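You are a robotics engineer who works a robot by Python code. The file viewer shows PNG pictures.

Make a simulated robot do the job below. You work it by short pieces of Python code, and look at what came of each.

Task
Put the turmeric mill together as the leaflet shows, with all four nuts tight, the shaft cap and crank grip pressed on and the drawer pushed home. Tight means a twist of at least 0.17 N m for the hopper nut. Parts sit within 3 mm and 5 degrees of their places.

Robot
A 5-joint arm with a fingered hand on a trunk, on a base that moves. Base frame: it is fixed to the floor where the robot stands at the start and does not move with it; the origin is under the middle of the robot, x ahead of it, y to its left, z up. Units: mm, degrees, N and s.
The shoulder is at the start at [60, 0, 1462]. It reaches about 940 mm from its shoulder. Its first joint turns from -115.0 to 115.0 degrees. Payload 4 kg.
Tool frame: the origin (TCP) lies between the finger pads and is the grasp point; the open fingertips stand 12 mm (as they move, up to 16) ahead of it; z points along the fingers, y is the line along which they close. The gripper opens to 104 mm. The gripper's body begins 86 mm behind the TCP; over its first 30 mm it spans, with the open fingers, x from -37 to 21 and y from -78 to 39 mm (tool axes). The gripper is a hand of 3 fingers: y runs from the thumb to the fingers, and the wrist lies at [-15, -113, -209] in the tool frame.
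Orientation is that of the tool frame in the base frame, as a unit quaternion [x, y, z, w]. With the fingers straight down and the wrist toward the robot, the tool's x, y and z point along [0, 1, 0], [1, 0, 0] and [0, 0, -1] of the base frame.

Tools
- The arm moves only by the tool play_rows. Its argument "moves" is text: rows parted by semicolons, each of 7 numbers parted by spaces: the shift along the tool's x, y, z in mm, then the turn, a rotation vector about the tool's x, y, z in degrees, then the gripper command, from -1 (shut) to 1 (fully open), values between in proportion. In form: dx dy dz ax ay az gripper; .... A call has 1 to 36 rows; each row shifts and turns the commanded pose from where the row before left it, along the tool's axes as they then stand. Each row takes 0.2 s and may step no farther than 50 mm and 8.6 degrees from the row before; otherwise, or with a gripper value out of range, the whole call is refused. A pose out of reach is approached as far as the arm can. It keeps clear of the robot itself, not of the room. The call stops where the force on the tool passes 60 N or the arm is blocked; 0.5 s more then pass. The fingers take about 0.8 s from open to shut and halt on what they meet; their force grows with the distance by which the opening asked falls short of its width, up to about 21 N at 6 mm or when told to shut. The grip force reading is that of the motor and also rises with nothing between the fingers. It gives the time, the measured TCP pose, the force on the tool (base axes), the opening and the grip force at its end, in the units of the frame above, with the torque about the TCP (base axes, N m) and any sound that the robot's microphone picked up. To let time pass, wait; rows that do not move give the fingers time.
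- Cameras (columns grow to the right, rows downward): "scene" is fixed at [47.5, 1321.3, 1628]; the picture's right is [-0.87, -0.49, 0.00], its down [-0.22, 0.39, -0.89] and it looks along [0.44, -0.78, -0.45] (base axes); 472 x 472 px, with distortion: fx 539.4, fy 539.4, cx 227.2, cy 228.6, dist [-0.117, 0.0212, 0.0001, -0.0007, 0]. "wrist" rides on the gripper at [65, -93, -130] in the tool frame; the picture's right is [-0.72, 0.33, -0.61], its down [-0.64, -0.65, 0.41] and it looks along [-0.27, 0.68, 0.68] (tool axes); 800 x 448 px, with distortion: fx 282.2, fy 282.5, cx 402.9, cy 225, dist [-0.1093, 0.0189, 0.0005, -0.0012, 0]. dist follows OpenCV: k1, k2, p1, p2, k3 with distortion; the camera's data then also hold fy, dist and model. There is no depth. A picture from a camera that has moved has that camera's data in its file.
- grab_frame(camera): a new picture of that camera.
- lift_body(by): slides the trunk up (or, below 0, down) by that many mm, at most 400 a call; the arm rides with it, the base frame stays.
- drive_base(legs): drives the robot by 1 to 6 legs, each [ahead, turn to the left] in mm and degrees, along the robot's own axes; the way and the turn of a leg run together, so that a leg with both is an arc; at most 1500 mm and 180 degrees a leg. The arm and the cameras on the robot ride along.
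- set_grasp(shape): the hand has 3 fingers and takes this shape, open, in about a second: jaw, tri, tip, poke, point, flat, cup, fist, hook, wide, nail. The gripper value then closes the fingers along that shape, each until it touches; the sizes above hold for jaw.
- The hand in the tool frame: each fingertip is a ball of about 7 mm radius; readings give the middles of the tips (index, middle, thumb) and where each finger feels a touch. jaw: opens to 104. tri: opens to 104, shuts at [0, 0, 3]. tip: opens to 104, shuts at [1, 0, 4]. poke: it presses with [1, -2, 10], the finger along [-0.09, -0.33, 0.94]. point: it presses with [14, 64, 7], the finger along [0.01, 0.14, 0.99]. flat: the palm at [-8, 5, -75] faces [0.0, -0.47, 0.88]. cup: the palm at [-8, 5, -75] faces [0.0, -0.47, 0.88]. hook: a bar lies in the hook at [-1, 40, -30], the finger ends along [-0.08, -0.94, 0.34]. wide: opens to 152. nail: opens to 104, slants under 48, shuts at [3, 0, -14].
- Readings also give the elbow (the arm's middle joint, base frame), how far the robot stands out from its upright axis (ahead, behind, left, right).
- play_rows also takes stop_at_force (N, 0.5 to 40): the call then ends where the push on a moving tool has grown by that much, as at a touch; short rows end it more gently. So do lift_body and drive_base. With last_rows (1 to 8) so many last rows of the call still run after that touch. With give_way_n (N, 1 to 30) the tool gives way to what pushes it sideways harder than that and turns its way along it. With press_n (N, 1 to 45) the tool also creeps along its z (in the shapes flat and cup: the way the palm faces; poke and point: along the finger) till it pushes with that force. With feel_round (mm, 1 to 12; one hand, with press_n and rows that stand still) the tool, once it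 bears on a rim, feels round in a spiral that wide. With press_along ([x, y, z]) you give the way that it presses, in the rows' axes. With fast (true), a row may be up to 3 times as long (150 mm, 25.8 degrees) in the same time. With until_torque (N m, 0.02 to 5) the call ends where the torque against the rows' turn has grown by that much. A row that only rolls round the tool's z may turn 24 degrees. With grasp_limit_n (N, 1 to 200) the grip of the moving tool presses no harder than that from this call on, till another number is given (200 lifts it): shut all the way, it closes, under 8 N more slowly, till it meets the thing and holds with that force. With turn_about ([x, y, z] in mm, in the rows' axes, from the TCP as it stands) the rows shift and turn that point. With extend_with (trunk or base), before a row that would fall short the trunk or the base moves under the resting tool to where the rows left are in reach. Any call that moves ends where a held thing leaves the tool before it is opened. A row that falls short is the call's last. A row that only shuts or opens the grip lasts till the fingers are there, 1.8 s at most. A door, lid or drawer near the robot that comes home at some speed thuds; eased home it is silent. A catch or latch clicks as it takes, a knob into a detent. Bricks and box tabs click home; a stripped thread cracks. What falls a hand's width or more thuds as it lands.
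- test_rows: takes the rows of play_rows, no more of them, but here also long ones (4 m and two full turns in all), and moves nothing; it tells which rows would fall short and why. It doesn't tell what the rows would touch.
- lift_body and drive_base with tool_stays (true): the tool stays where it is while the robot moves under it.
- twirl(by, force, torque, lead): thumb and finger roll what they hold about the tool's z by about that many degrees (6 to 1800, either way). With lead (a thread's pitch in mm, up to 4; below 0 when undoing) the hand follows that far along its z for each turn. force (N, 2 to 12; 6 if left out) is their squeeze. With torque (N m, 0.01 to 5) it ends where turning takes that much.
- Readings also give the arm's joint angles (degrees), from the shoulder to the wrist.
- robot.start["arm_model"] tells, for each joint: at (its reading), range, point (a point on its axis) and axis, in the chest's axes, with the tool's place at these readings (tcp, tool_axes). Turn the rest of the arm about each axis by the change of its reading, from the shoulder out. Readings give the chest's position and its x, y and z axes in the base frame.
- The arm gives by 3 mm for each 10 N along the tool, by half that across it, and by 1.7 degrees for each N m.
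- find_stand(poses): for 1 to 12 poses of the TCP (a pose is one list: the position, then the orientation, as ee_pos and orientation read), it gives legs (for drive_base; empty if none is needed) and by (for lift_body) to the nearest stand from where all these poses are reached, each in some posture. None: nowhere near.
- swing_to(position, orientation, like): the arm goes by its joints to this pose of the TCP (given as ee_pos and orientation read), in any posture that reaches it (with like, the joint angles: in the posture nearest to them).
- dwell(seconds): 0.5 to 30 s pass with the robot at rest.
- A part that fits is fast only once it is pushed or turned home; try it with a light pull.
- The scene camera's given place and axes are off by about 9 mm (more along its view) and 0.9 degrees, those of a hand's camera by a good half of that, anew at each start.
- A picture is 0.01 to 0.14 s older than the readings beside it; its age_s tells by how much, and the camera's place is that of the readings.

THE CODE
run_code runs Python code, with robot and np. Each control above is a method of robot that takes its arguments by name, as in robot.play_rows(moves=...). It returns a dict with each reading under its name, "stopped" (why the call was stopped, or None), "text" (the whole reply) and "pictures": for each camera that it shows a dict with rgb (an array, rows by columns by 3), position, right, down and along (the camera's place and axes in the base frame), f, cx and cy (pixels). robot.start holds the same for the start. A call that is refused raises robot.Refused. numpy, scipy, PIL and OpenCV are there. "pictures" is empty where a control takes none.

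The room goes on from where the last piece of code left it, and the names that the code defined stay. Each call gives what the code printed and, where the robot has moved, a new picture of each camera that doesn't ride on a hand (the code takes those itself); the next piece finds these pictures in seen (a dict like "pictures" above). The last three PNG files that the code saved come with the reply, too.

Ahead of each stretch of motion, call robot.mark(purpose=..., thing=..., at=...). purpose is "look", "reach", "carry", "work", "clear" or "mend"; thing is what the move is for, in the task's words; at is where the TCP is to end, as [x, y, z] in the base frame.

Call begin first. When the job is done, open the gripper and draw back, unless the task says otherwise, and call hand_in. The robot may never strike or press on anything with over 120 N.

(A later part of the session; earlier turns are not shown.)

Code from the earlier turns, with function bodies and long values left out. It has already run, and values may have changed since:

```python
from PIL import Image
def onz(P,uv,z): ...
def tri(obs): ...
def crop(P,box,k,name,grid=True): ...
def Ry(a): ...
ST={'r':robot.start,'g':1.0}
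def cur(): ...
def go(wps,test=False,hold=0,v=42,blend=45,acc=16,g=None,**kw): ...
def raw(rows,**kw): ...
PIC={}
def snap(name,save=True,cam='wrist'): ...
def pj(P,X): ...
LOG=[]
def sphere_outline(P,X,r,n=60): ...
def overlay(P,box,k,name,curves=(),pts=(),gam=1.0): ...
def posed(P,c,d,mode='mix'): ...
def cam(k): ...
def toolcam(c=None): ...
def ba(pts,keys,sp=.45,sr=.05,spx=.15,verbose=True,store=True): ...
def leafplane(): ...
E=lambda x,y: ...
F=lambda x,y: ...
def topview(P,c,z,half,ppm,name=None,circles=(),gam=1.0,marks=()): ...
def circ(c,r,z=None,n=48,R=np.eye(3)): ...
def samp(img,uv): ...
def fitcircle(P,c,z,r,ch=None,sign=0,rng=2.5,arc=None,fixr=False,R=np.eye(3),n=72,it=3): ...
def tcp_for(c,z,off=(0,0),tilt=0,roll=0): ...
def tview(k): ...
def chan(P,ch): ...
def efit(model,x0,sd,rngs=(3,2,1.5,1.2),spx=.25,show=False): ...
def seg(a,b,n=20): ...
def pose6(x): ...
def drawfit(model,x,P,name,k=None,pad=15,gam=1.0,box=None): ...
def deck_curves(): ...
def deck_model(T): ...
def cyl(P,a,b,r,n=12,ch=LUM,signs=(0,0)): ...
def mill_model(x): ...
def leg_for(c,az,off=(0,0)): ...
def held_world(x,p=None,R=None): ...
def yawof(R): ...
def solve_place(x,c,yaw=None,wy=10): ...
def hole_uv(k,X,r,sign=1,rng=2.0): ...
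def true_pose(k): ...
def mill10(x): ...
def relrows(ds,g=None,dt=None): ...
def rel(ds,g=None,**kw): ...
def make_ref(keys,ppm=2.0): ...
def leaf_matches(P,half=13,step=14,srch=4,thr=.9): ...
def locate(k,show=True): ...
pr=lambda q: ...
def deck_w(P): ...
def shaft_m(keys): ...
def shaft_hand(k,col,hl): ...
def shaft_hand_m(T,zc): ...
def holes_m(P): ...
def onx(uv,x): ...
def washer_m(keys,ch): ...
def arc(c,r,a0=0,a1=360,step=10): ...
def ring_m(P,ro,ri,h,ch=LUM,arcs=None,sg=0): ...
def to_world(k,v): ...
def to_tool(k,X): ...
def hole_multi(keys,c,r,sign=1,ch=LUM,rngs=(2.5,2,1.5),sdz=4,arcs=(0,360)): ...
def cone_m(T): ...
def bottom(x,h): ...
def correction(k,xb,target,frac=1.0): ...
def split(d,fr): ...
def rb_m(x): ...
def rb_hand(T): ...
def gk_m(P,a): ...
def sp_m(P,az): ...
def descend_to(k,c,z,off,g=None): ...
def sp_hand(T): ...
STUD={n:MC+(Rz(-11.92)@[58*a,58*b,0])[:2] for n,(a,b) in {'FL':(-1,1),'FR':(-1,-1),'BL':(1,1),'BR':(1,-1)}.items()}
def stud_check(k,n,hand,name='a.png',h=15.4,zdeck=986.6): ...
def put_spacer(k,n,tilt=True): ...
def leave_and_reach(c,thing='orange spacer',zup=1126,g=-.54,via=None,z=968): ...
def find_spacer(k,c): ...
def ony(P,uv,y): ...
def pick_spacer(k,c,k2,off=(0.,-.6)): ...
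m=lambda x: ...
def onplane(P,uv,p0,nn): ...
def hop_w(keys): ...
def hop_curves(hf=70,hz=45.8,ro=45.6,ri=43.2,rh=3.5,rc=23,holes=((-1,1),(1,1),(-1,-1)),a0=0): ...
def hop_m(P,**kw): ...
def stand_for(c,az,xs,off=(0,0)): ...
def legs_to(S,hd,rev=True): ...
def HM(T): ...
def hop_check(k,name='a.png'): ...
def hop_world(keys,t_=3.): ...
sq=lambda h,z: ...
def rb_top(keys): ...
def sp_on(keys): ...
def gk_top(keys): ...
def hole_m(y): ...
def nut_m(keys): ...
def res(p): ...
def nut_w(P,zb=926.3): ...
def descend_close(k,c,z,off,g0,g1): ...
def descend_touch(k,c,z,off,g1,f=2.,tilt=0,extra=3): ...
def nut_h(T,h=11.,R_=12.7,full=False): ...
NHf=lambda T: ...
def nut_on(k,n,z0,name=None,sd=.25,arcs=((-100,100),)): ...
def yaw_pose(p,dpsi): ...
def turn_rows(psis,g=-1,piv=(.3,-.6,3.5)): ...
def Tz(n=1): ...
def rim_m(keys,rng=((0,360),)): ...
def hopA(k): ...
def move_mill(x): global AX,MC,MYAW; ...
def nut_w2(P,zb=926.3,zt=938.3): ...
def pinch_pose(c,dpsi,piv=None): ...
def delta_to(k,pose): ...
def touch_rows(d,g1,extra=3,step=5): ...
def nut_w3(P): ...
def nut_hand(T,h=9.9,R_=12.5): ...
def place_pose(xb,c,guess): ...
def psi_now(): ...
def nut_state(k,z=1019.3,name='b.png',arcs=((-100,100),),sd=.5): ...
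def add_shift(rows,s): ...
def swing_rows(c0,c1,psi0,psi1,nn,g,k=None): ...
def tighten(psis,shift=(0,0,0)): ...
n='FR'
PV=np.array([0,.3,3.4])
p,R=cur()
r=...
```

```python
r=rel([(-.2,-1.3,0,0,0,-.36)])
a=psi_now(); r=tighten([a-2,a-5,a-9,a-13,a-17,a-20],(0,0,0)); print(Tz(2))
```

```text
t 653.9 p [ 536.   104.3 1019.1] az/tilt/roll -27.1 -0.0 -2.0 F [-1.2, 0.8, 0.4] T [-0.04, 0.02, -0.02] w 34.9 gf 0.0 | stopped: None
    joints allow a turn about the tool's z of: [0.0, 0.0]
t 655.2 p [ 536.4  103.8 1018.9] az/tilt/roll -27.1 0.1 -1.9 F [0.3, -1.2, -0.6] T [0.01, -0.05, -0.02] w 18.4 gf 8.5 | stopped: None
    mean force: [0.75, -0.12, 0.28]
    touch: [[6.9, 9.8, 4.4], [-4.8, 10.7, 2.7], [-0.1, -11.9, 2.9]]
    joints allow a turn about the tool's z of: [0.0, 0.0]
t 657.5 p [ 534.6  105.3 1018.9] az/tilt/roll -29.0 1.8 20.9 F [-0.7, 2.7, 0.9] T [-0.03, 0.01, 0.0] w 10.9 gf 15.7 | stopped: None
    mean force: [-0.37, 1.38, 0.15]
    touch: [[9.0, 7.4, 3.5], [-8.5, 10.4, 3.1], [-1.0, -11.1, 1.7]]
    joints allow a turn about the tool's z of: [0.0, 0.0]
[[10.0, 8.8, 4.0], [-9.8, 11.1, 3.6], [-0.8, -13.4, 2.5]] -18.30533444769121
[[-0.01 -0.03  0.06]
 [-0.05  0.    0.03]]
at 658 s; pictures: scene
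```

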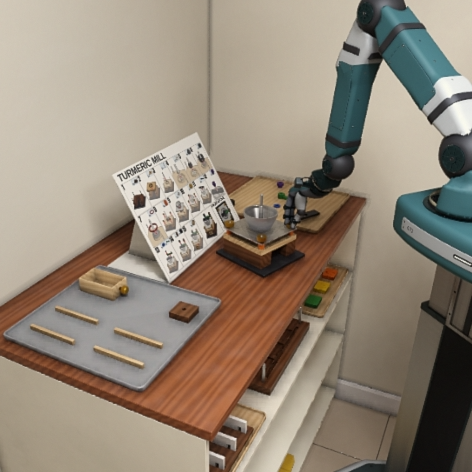

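```python
print(r['text']); print(type(LOG),len(LOG))
print([l for l in LOG if 'sound' in str(l).lower()][-3:] if isinstance(LOG,list) else '')
e,x=nut_state('w143',arcs=((-80,-45),(75,100))); crop(PIC['w143'],(340,220,500,400),6,'a.png')
```

```text
time_s: 657.5
ee_pos: [534.6, 105.3, 1018.9]
orientation: [0.92, 0.376, 0.104, -0.043]
wrist_force: [-0.7, 2.7, 0.9]
mean force: [-0.37, 1.38, 0.15]
torque: [-0.03, 0.01, 0.0]
width: 10.9
grasp_force: 15.7
shape: tri
fingertips: [[10.0, 8.8, 4.0], [-9.8, 11.1, 3.6], [-0.8, -13.4, 2.5]]
touch: [[9.0, 7.4, 3.5], [-8.5, 10.4, 3.1], [-1.0, -11.1, 1.7]]
joint angles: [83.9, 42.9, 0.0, 129.8, 0.0, -31.7, 21.0]
elbow: [337.6, 182.3, 1564.6]
joints allow a turn about the tool's z of: [0.0, 0.0]
trunk travel left (down, up): [-856.0, 134.0]
robot x, y, heading: [79.1, 257.7, 55.1]
stands out: [286.0, 286.0, 326.0, 511.0]
chest position: [78.4, 257.9, 1343.6]
chest axes: [[0.5726, 0.8199, 0.0], [-0.8199, 0.5726, 0.0], [0.0, 0.0, 1.0]]
<class 'list'> 0
[]
leaflet 101 med 0.04 d [0.02, -0.16, 0.62, 0.04, -0.02, -0.01] TCP [ 534.4   105.49 1019.21]
nut [534.05 105.14  12.44] pinch->nut world [-1.12 -0.68 -0.1 ] tool [-1.26 -0.3  -0.19] psi -18.3
at 658 s; pictures: b.png, a.png
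```

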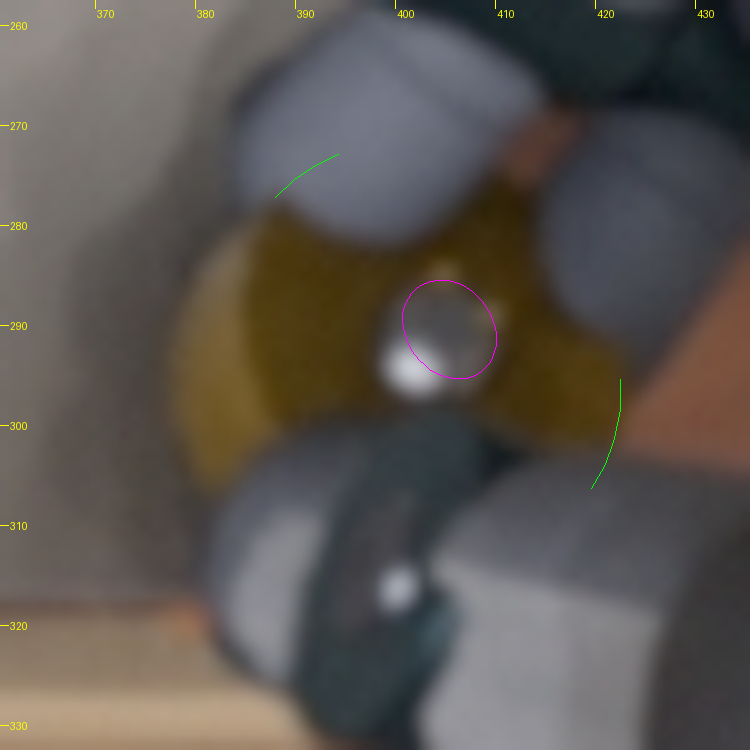

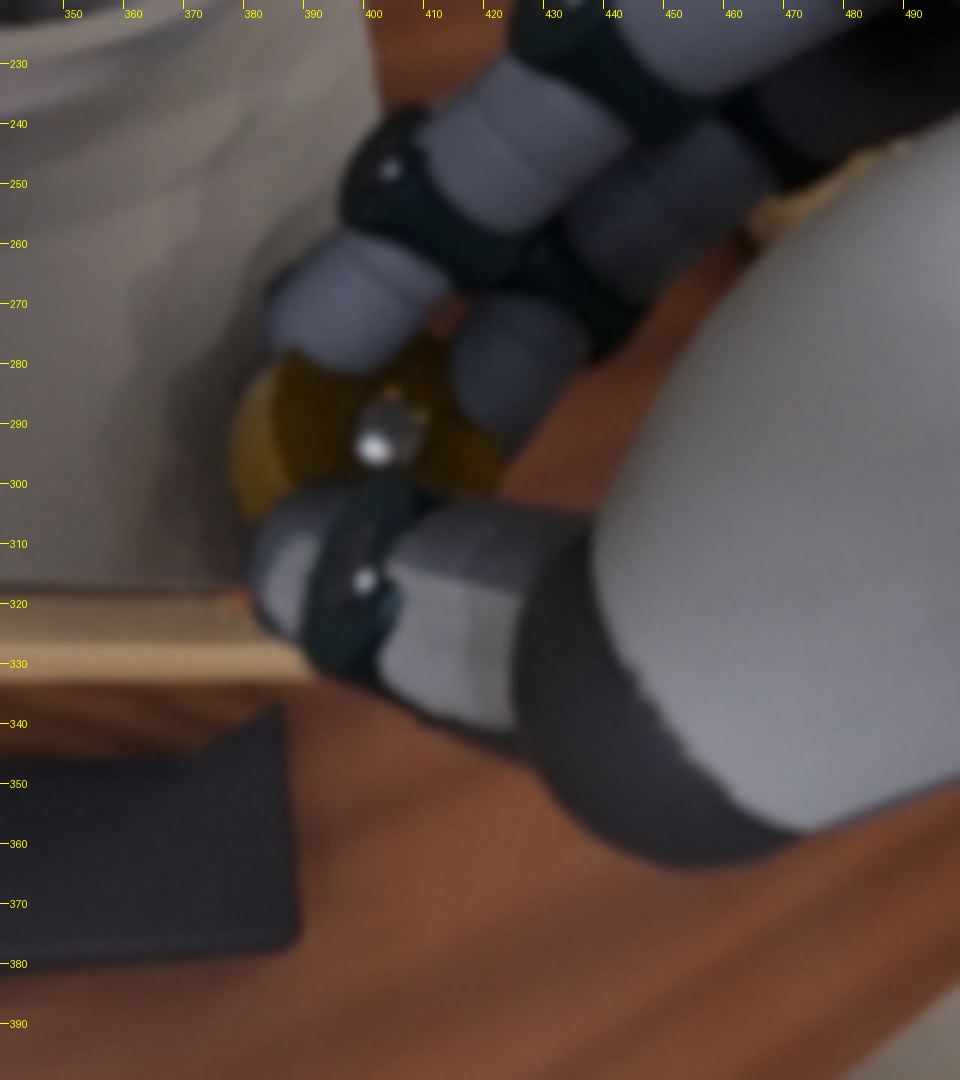

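```python
robot.mark(purpose='mend',thing='nut',at=[*STUD[n],1019.3])
p,R=true_pose('w143')
r=rel([(0,0,0,0,0,-.33)]*2+swing_rows(p+R@PV,[534.6,103.9,1015.9],psi_now(),2,7,-.33,'w143')+[(0,0,0,0,0,-.36)],grasp_limit_n=12)
e,x=nut_state('w144'); print(nut_on('w144',n,1019.3,sd=.1), nut_on('w142',n,1019.3,sd=.1), nut_on('w140',n,1019.3,sd=.1))
ims=[crop(PIC[k],(368,262,428,322),9,'t.png') for k in ('w140','w142','w144')]
im=Image.new('RGB',(1620,540))
for i,a in enumerate(ims): im.paste(a.point(lambda v:min(255,int(255*(v/255)**.7))),(540*i,0))
im.save('t.png')
```

```text
t 661.7 p [ 535.7  102.2 1020.9] az/tilt/roll -27.6 0.1 -2.3 F [0.7, -0.4, 0.6] T [-0.01, -0.01, 0.0] w 32.1 gf 0.1 | stopped: None
    joints allow a turn about the tool's z of: [0.0, 0.0]
leaflet 68 med 0.04 d [-0.67, -0.2, -0.23, 0.02, 0.03, -0.02] TCP [ 534.32  102.29 1019.74]
nut [534.8  103.41  12.61] pinch->nut world [ 0.24  1.32 -0.54] tool [ 1.31 -0.35  0.51] psi 1.8
fit [534.63, 103.71, 1019.52, 12.69] sd [0.06, 0.09, 0.16, 0.07] med 0.12 n 26/26
fit [534.66, 103.72, 1019.24, 12.62] sd [0.06, 0.09, 0.16, 0.07] med 0.13 n 26/26
fit [534.69, 103.74, 1018.95, 12.68] sd [0.06, 0.09, 0.16, 0.07] med 0.14 n 26/26
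[ 534.63  103.71 1019.52   12.69] [ 534.66  103.72 1019.24   12.62] [ 534.69  103.74 1018.95   12.68]
at 662 s; pictures: scene, b.png, t.png
```

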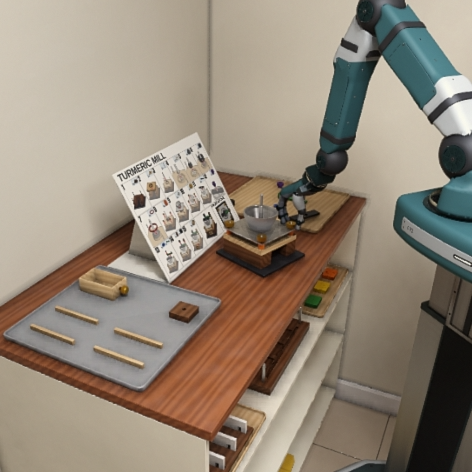

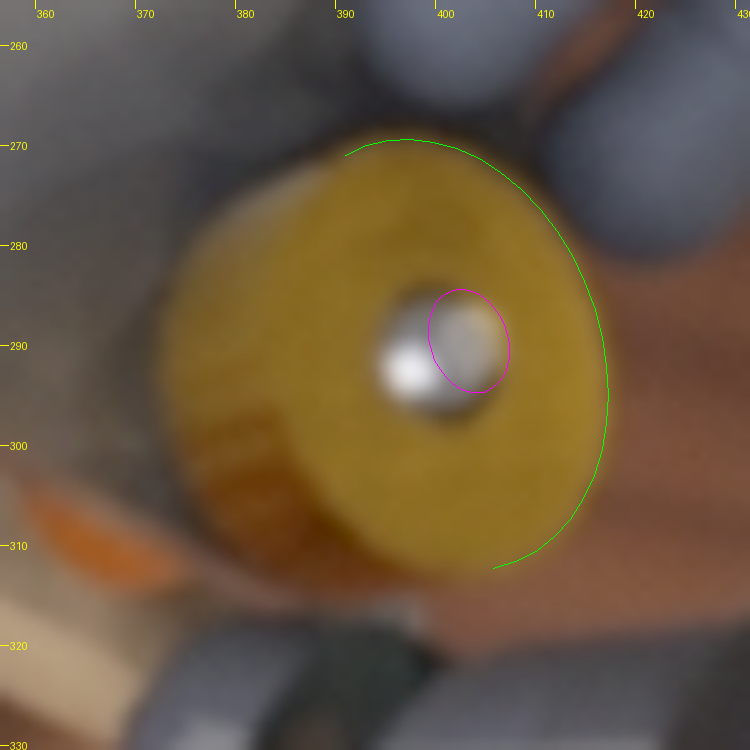

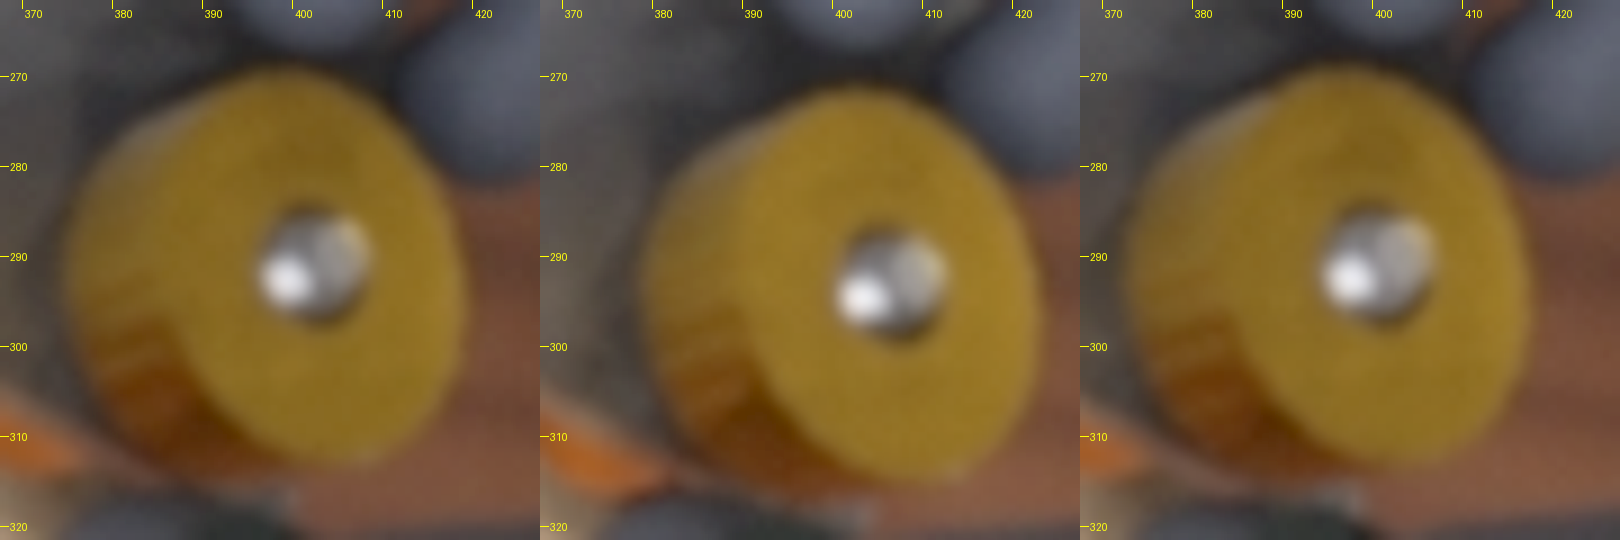

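```python
import inspect
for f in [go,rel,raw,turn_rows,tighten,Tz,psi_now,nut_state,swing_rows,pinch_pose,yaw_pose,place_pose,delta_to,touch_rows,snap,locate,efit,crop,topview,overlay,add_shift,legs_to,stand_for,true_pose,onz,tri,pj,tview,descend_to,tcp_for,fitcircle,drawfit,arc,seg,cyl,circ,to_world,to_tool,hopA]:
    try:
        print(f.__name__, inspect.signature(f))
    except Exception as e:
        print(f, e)
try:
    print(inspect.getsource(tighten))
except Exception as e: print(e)
print(cur(), psi_now(), ST)
snap('w145')
```

```text
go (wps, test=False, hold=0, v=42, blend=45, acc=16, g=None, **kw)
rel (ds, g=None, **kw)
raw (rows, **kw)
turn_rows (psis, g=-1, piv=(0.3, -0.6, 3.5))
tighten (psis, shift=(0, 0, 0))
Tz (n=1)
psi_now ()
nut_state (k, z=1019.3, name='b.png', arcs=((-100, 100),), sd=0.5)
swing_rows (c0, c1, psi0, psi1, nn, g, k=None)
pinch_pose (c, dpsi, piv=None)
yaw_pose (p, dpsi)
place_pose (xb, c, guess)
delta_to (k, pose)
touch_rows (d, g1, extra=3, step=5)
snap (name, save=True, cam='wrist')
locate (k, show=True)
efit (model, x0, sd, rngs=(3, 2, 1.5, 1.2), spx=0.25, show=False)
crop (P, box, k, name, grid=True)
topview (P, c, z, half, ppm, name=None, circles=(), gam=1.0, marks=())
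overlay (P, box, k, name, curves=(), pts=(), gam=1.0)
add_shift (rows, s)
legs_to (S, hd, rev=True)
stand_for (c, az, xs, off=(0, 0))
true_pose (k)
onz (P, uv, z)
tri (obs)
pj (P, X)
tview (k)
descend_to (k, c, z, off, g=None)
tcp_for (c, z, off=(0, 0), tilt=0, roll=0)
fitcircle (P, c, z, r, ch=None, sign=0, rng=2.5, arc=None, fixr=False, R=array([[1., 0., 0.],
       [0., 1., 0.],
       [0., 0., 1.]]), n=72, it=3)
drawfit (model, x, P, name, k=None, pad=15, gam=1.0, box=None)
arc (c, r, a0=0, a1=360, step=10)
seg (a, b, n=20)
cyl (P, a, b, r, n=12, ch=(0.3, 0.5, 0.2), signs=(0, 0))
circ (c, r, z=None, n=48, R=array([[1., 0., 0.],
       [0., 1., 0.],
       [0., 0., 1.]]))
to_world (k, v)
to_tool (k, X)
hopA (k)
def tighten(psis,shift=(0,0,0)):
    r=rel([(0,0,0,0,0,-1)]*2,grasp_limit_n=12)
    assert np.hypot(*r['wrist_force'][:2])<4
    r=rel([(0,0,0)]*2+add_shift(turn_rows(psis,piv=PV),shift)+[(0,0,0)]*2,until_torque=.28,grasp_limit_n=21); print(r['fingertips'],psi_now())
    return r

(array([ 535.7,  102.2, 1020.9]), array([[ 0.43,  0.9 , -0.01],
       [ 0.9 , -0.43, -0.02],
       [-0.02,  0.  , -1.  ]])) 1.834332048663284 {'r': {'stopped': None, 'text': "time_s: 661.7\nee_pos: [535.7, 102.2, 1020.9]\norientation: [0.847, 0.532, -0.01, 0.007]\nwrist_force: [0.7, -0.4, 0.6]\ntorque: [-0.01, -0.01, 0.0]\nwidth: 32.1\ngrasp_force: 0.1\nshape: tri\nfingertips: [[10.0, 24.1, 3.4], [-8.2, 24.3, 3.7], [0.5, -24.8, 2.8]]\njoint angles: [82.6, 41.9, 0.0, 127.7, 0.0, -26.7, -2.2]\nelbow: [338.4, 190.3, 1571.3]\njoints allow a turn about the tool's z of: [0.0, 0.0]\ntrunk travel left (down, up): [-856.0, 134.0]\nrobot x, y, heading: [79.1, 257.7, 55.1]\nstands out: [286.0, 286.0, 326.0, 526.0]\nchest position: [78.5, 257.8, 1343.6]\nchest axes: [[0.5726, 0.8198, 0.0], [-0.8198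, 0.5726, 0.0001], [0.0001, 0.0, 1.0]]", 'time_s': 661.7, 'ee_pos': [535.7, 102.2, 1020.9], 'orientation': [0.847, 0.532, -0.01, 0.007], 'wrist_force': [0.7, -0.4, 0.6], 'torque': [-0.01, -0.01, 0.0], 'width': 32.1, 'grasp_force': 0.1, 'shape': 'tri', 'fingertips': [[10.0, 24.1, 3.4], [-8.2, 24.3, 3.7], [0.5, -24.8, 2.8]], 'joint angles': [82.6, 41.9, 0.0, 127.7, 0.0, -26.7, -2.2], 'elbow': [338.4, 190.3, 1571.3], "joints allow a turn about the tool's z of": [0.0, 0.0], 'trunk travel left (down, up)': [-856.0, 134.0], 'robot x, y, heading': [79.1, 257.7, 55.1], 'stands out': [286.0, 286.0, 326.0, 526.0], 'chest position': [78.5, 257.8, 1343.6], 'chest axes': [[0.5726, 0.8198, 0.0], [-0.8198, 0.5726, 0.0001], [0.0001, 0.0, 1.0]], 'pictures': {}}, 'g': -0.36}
at 662 s; pictures: w145.png
```

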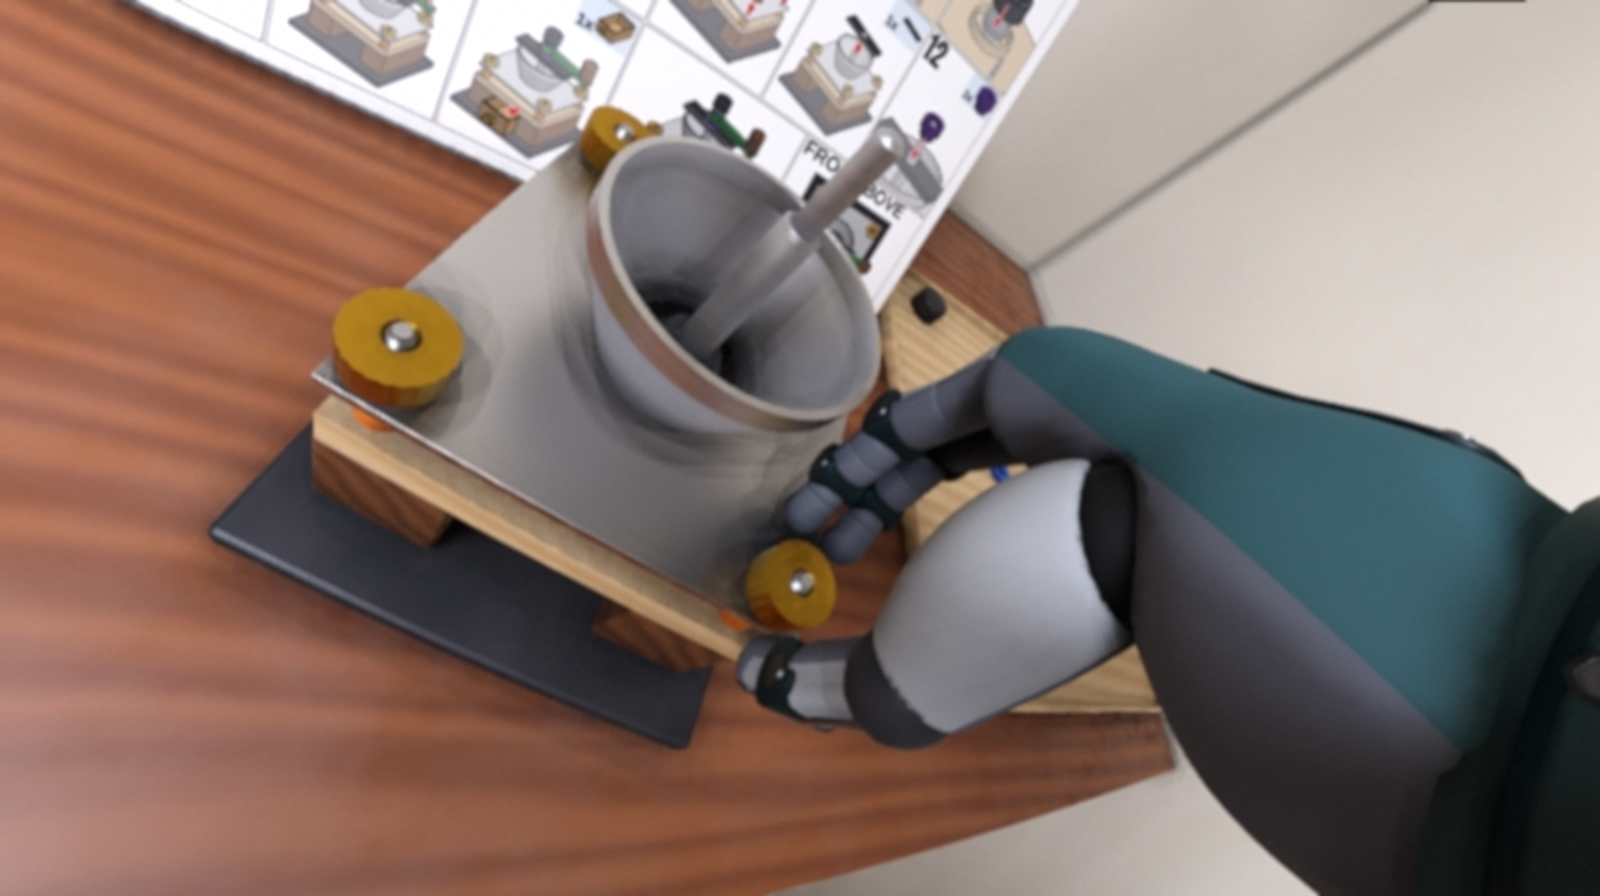

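```python
robot.mark(purpose='work',thing='hopper nut (front right)',at=[535.5,103,1020])
r=rel([(0.1,0.6,-0.15,0,0,-0.45),(0.1,0.6,-0.15,0,0,-1),(0,0,0,0,0,-1),(0,0,0,0,0,-1)],grasp_limit_n=12)
print(r['fingertips'],r['width'],r['wrist_force'],r['torque'])
print(Tz(2))
e,x=nut_state('w146')
```

```text
t 663.0 p [ 535.9  102.7 1018.9] az/tilt/roll -27.3 0.2 -2.0 F [1.7, -0.1, 0.0] T [-0.01, -0.03, -0.02] w 19.7 gf 11.8 | stopped: None
    mean force: [1.4, -0.87, 0.08]
    touch: [[6.5, 8.7, 4.4], [-5.7, 9.9, 4.9], [-0.1, -14.2, 2.7]]
    joints allow a turn about the tool's z of: [0.0, 0.0]
[[8.8, 13.8, 4.2], [-8.8, 14.4, 4.3], [-0.5, -19.6, 2.8]] 19.7 [1.7, -0.1, 0.0] [-0.01, -0.03, -0.02]
[[ 0.04 -0.01 -0.04]
 [-0.02  0.02  0.  ]]
leaflet 70 med 0.05 d [-0.41, 0.12, 0.05, 0.04, 0.03, -0.03] TCP [ 534.86  103.12 1018.93]
nut [534.2  104.11  12.39] pinch->nut world [-0.9   1.19  0.27] tool [ 0.67 -1.33 -0.28] psi 1.9
at 664 s; pictures: scene, b.png
```

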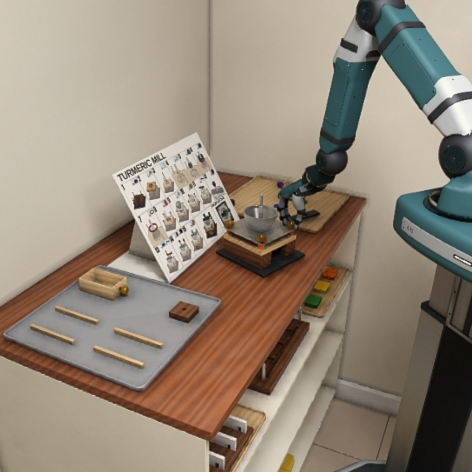

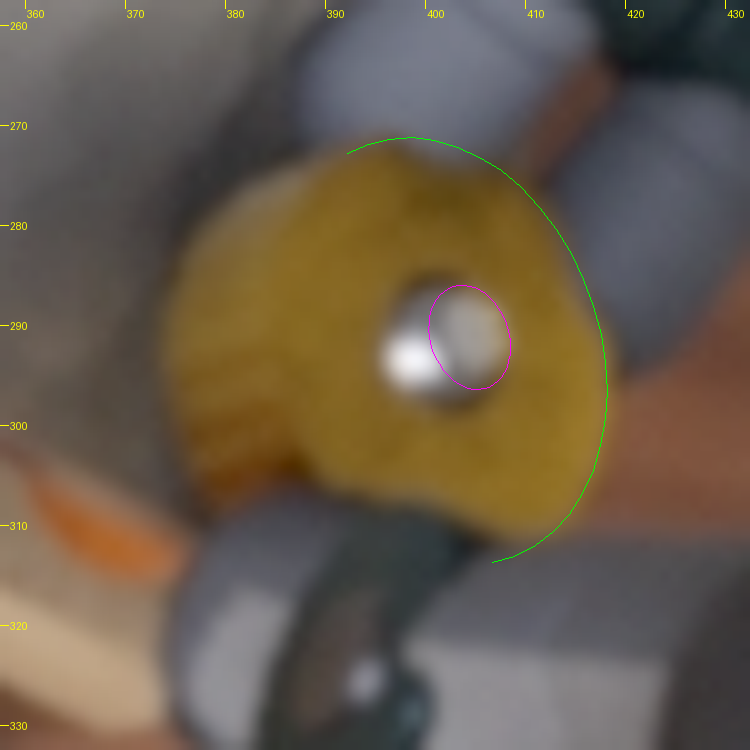

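```python
r=rel([(0,0,0,0,0,-1)]*2+turn_rows([-1,-4,-7,-10],piv=PV)+[(0,0,0)]*2,until_torque=.28,grasp_limit_n=19); print(r['fingertips'],r['width'],psi_now())
t=Tz(3); print(t,t.mean(0))
```

```text
t 665.6 p [ 535.4  103.  1018.5] az/tilt/roll -28.5 0.4 11.1 F [1.0, 1.3, -0.5] T [-0.07, 0.01, 0.06] w 15.7 gf 19.3 | stopped: None
    mean force: [0.93, 0.25, 0.09]
    touch: [[6.8, 8.7, 3.3], [-6.3, 7.8, 3.4], [-1.2, -13.6, 1.6]]
    joints allow a turn about the tool's z of: [0.0, 0.0]
[[10.1, 12.4, 4.1], [-9.5, 11.8, 3.6], [-1.4, -18.0, 1.8]] 15.7 -9.756230576014758
[[-0.04  0.01  0.07]
 [-0.03  0.    0.08]
 [-0.02 -0.01  0.06]] [-0.03  0.    0.07]
at 667 s; pictures: scene
```

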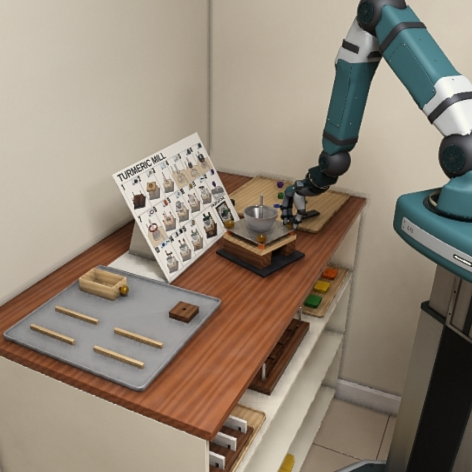

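```python
r=rel(turn_rows([-13,-16,-19],piv=PV)+[(0,0,0)]*2,until_torque=.22,grasp_limit_n=21); print(r['fingertips'],r['width'],psi_now())
t=Tz(3); print(t,t.mean(0))
```

```text
t 668.2 p [ 535.8  103.7 1018.2] az/tilt/roll -29.0 2.1 22.1 F [2.5, 0.4, 0.7] T [-0.05, 0.03, 0.16] w 14.8 gf 20.7 | stopped: None
    mean force: [1.86, 0.06, 0.11]
    touch: [[7.2, 9.2, 2.7], [-7.7, 9.6, 4.4], [-1.6, -12.4, 2.2]]
    joints allow a turn about the tool's z of: [0.0, 0.0]
[[8.4, 12.3, 3.8], [-9.8, 13.0, 2.9], [-2.7, -17.2, 1.4]] 14.8 -18.99730494581329
[[-0.05  0.02  0.2 ]
 [-0.05 -0.01  0.06]
 [ 0.01 -0.05  0.05]] [-0.03 -0.01  0.1 ]
at 670 s; pictures: scene
```

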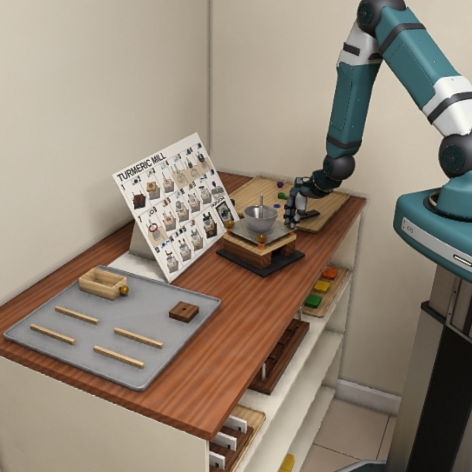

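```python
print(ST['r']['text'])
e,x=nut_state('w147')
snap('w147b')
```

```text
time_s: 669.7
ee_pos: [534.4, 104.7, 1019.6]
orientation: [0.923, 0.366, 0.112, -0.045]
wrist_force: [-0.4, 2.8, 0.6]
mean force: [-0.77, 1.66, 0.74]
torque: [0.01, -0.05, 0.05]
width: 9.3
grasp_force: 20.7
shape: tri
fingertips: [[7.7, 10.2, 3.9], [-10.1, 9.5, 2.8], [1.1, -14.6, 2.7]]
touch: [[8.3, 9.5, 4.4], [-7.2, 9.5, 3.8], [0.6, -12.6, 3.0]]
joint angles: [84.1, 43.0, 0.0, 130.0, 0.0, -32.3, 22.3]
elbow: [338.5, 183.0, 1565.2]
trunk travel left (down, up): [-856.0, 134.0]
robot x, y, heading: [79.1, 257.7, 55.1]
stands out: [286.0, 286.0, 326.0, 509.0]
chest position: [78.4, 258.2, 1343.6]
chest axes: [[0.5726, 0.8199, -0.0002], [-0.8199, 0.5726, -0.0002], [0.0, 0.0003, 1.0]]
leaflet 105 med 0.04 d [0.16, -0.87, 0.29, -0.06, -0.03, -0.02] TCP [ 534.18  104.01 1019.5 ]
nut [534.48 104.05  12.41] pinch->nut world [-0.5 -0.3 -0.4] tool [-0.65 -0.13  0.25] psi -19.3
at 670 s; pictures: b.png, w147b.png
```

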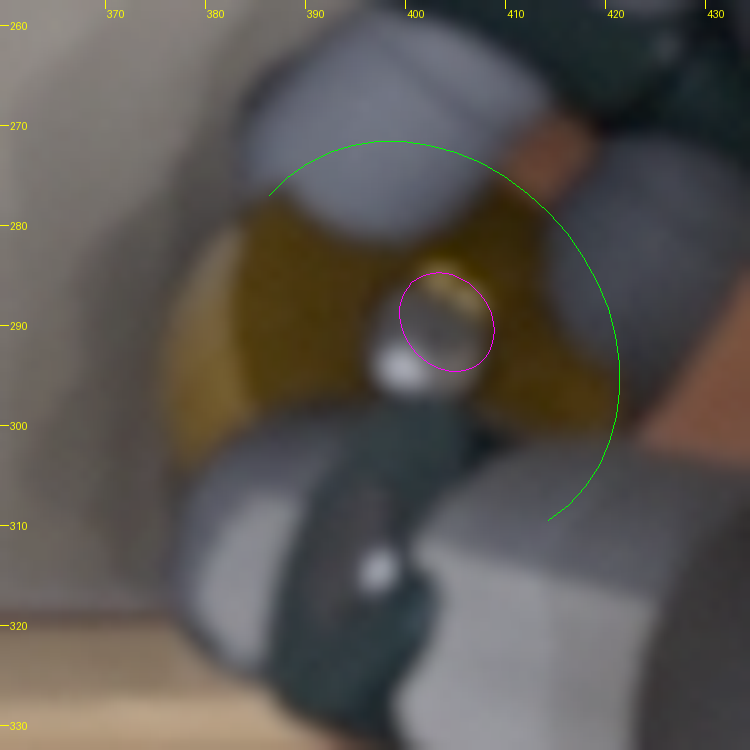

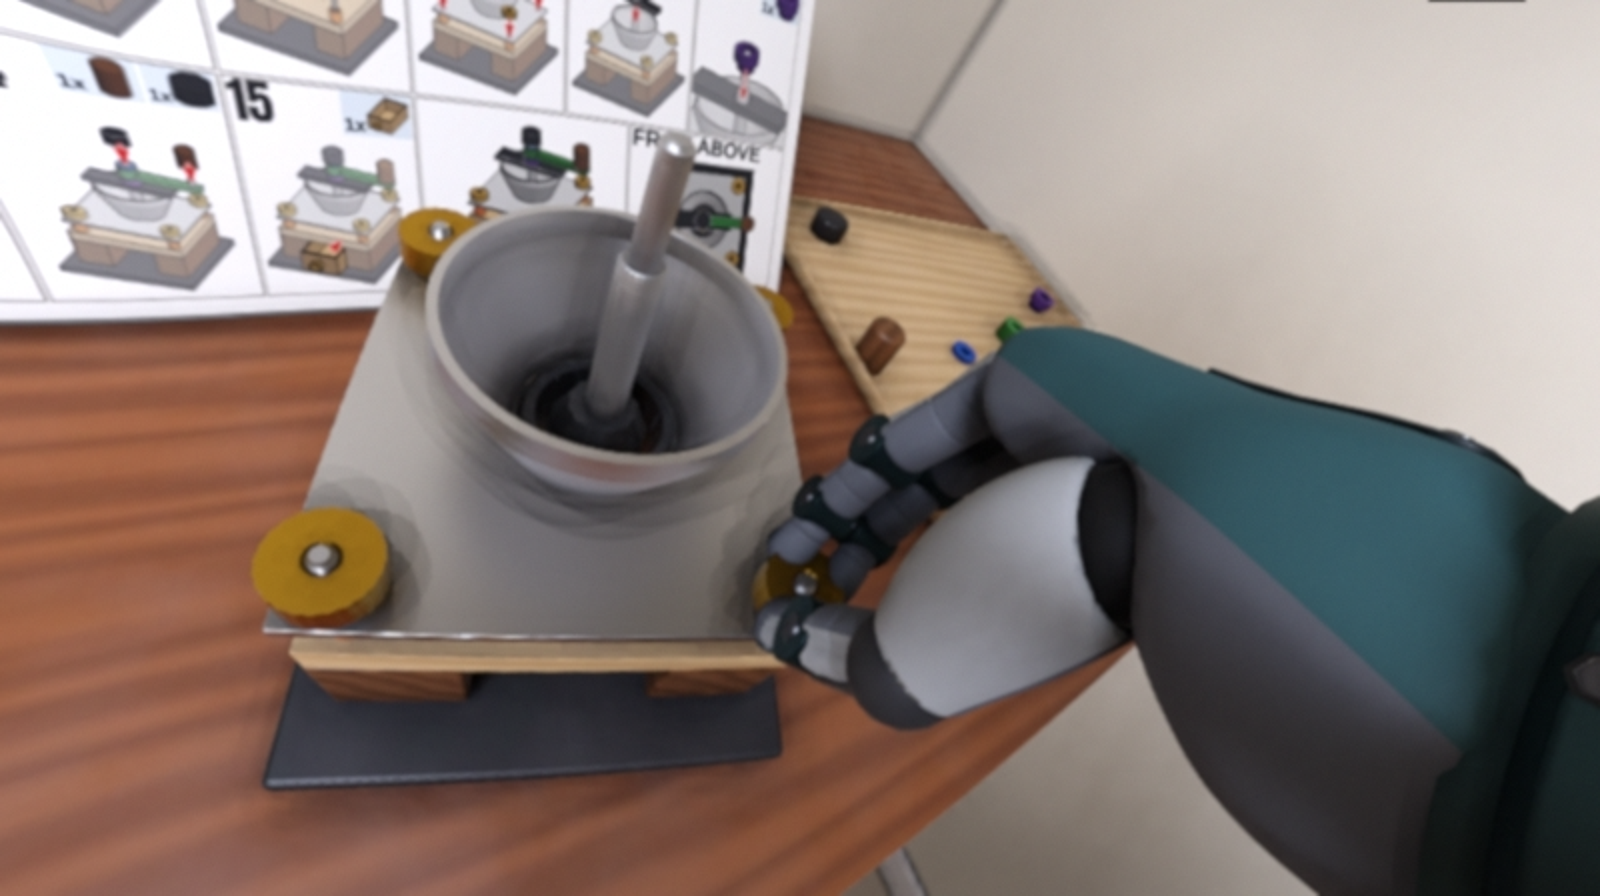

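```python
robot.mark(purpose='clear',thing='hopper nut (front right)',at=[530,95,1050])
r=rel([(0,0,0,0,0,-0.3),(0,0,0,0,0,-0.3),(0,0,4,0,-1,-0.3),(-2,-3,10,0,-4,-0.3),(-4,-8,14,-1,-6,-0.3),(-3,-6,6,-1,-4,-0.3)],grasp_limit_n=12)
snap('w148',save=True); locate('w148')
for k in ['w133','w134']:
    P=cam(k); u=pj(P,np.array([589.5,-138.5,933])); print(k,u,P['position'])
    overlay(PIC[k],(max(0,u[0]-70),max(0,u[1]-60),min(800,u[0]+70),min(448,u[1]+60)),7,k+'_b.png',gam=.6)
```

```text
t 672.2 p [ 524.6   87.3 1053.1] az/tilt/roll -30.6 0.1 7.3 F [-0.3, -0.2, -0.1] T [-0.01, 0.02, 0.03] w 36.7 gf 0.1 | stopped: None
    joints allow a turn about the tool's z of: [0.0, 0.0]
leaflet 118 med 0.03 d [-0.19, -0.73, 0.75, 0.04, 0.0, -0.1] TCP [ 524.52   86.7  1053.39]
w133 [ 72.92 336.96] [ 559.96 -168.15 1101.3 ]
w134 [ 37.65 328.9 ] [ 560.48 -167.65 1064.04]
at 672 s; pictures: scene, w148.png, w133_b.png, w134_b.png
```

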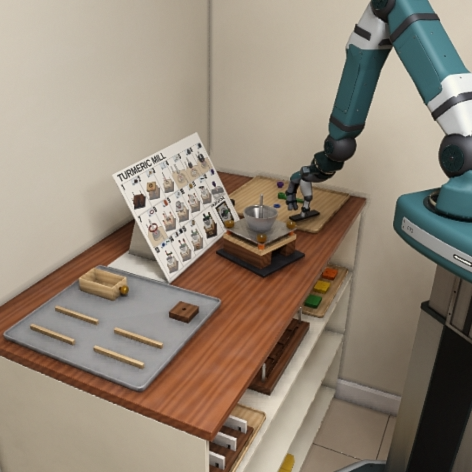

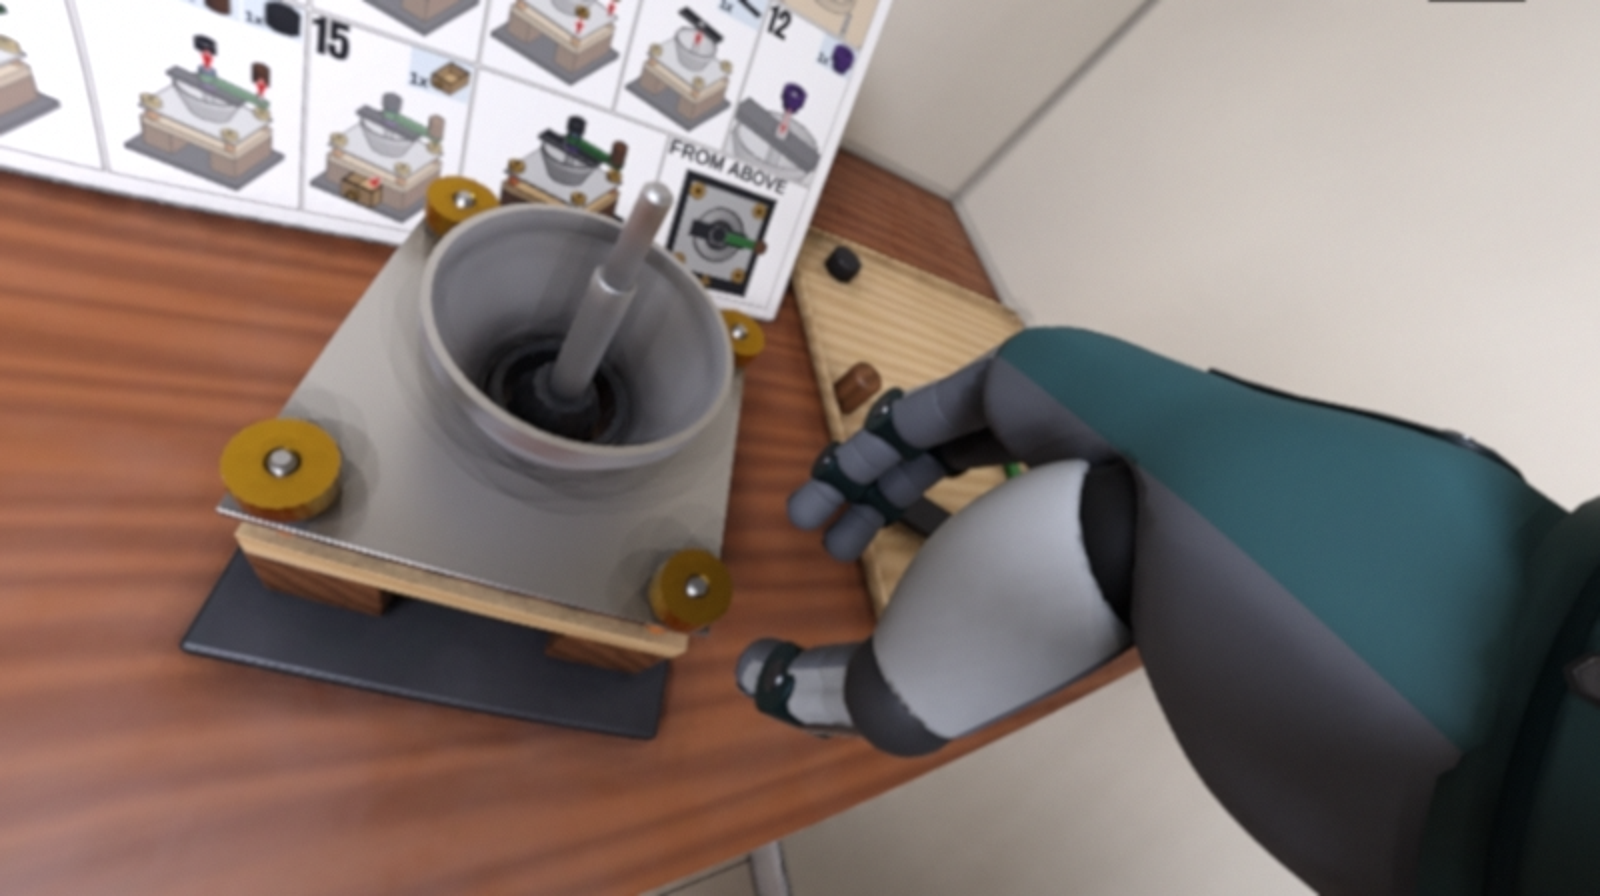

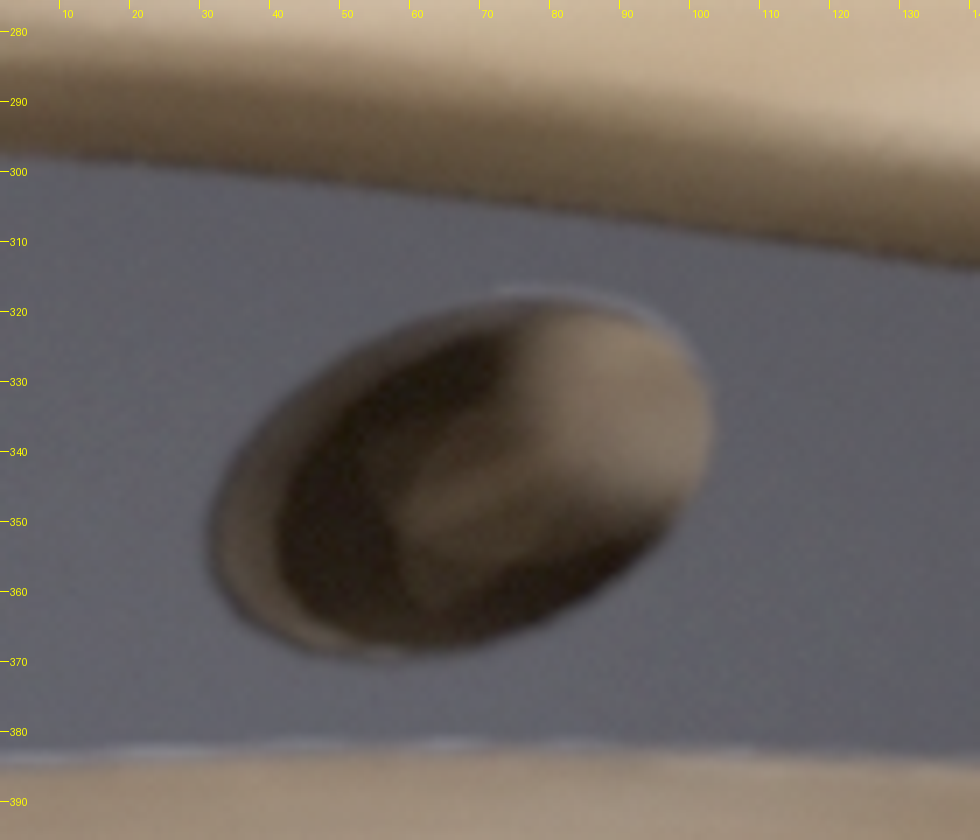

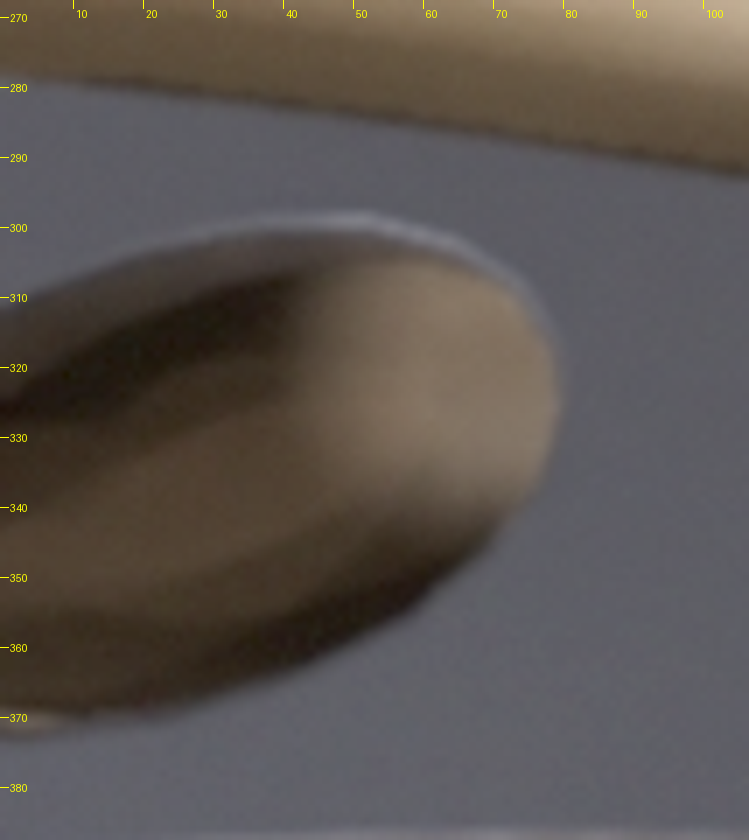

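```python
for k in ['w133','w134']:
    overlay(PIC[k],(0,220,340,448),4,k+'_b.png',gam=.6)
overlay(PIC['w147b'],(180,0,420,150),6,'lf.png',gam=1)
```

```text
at 672 s; pictures: w133_b.png, w134_b.png, lf.png
```

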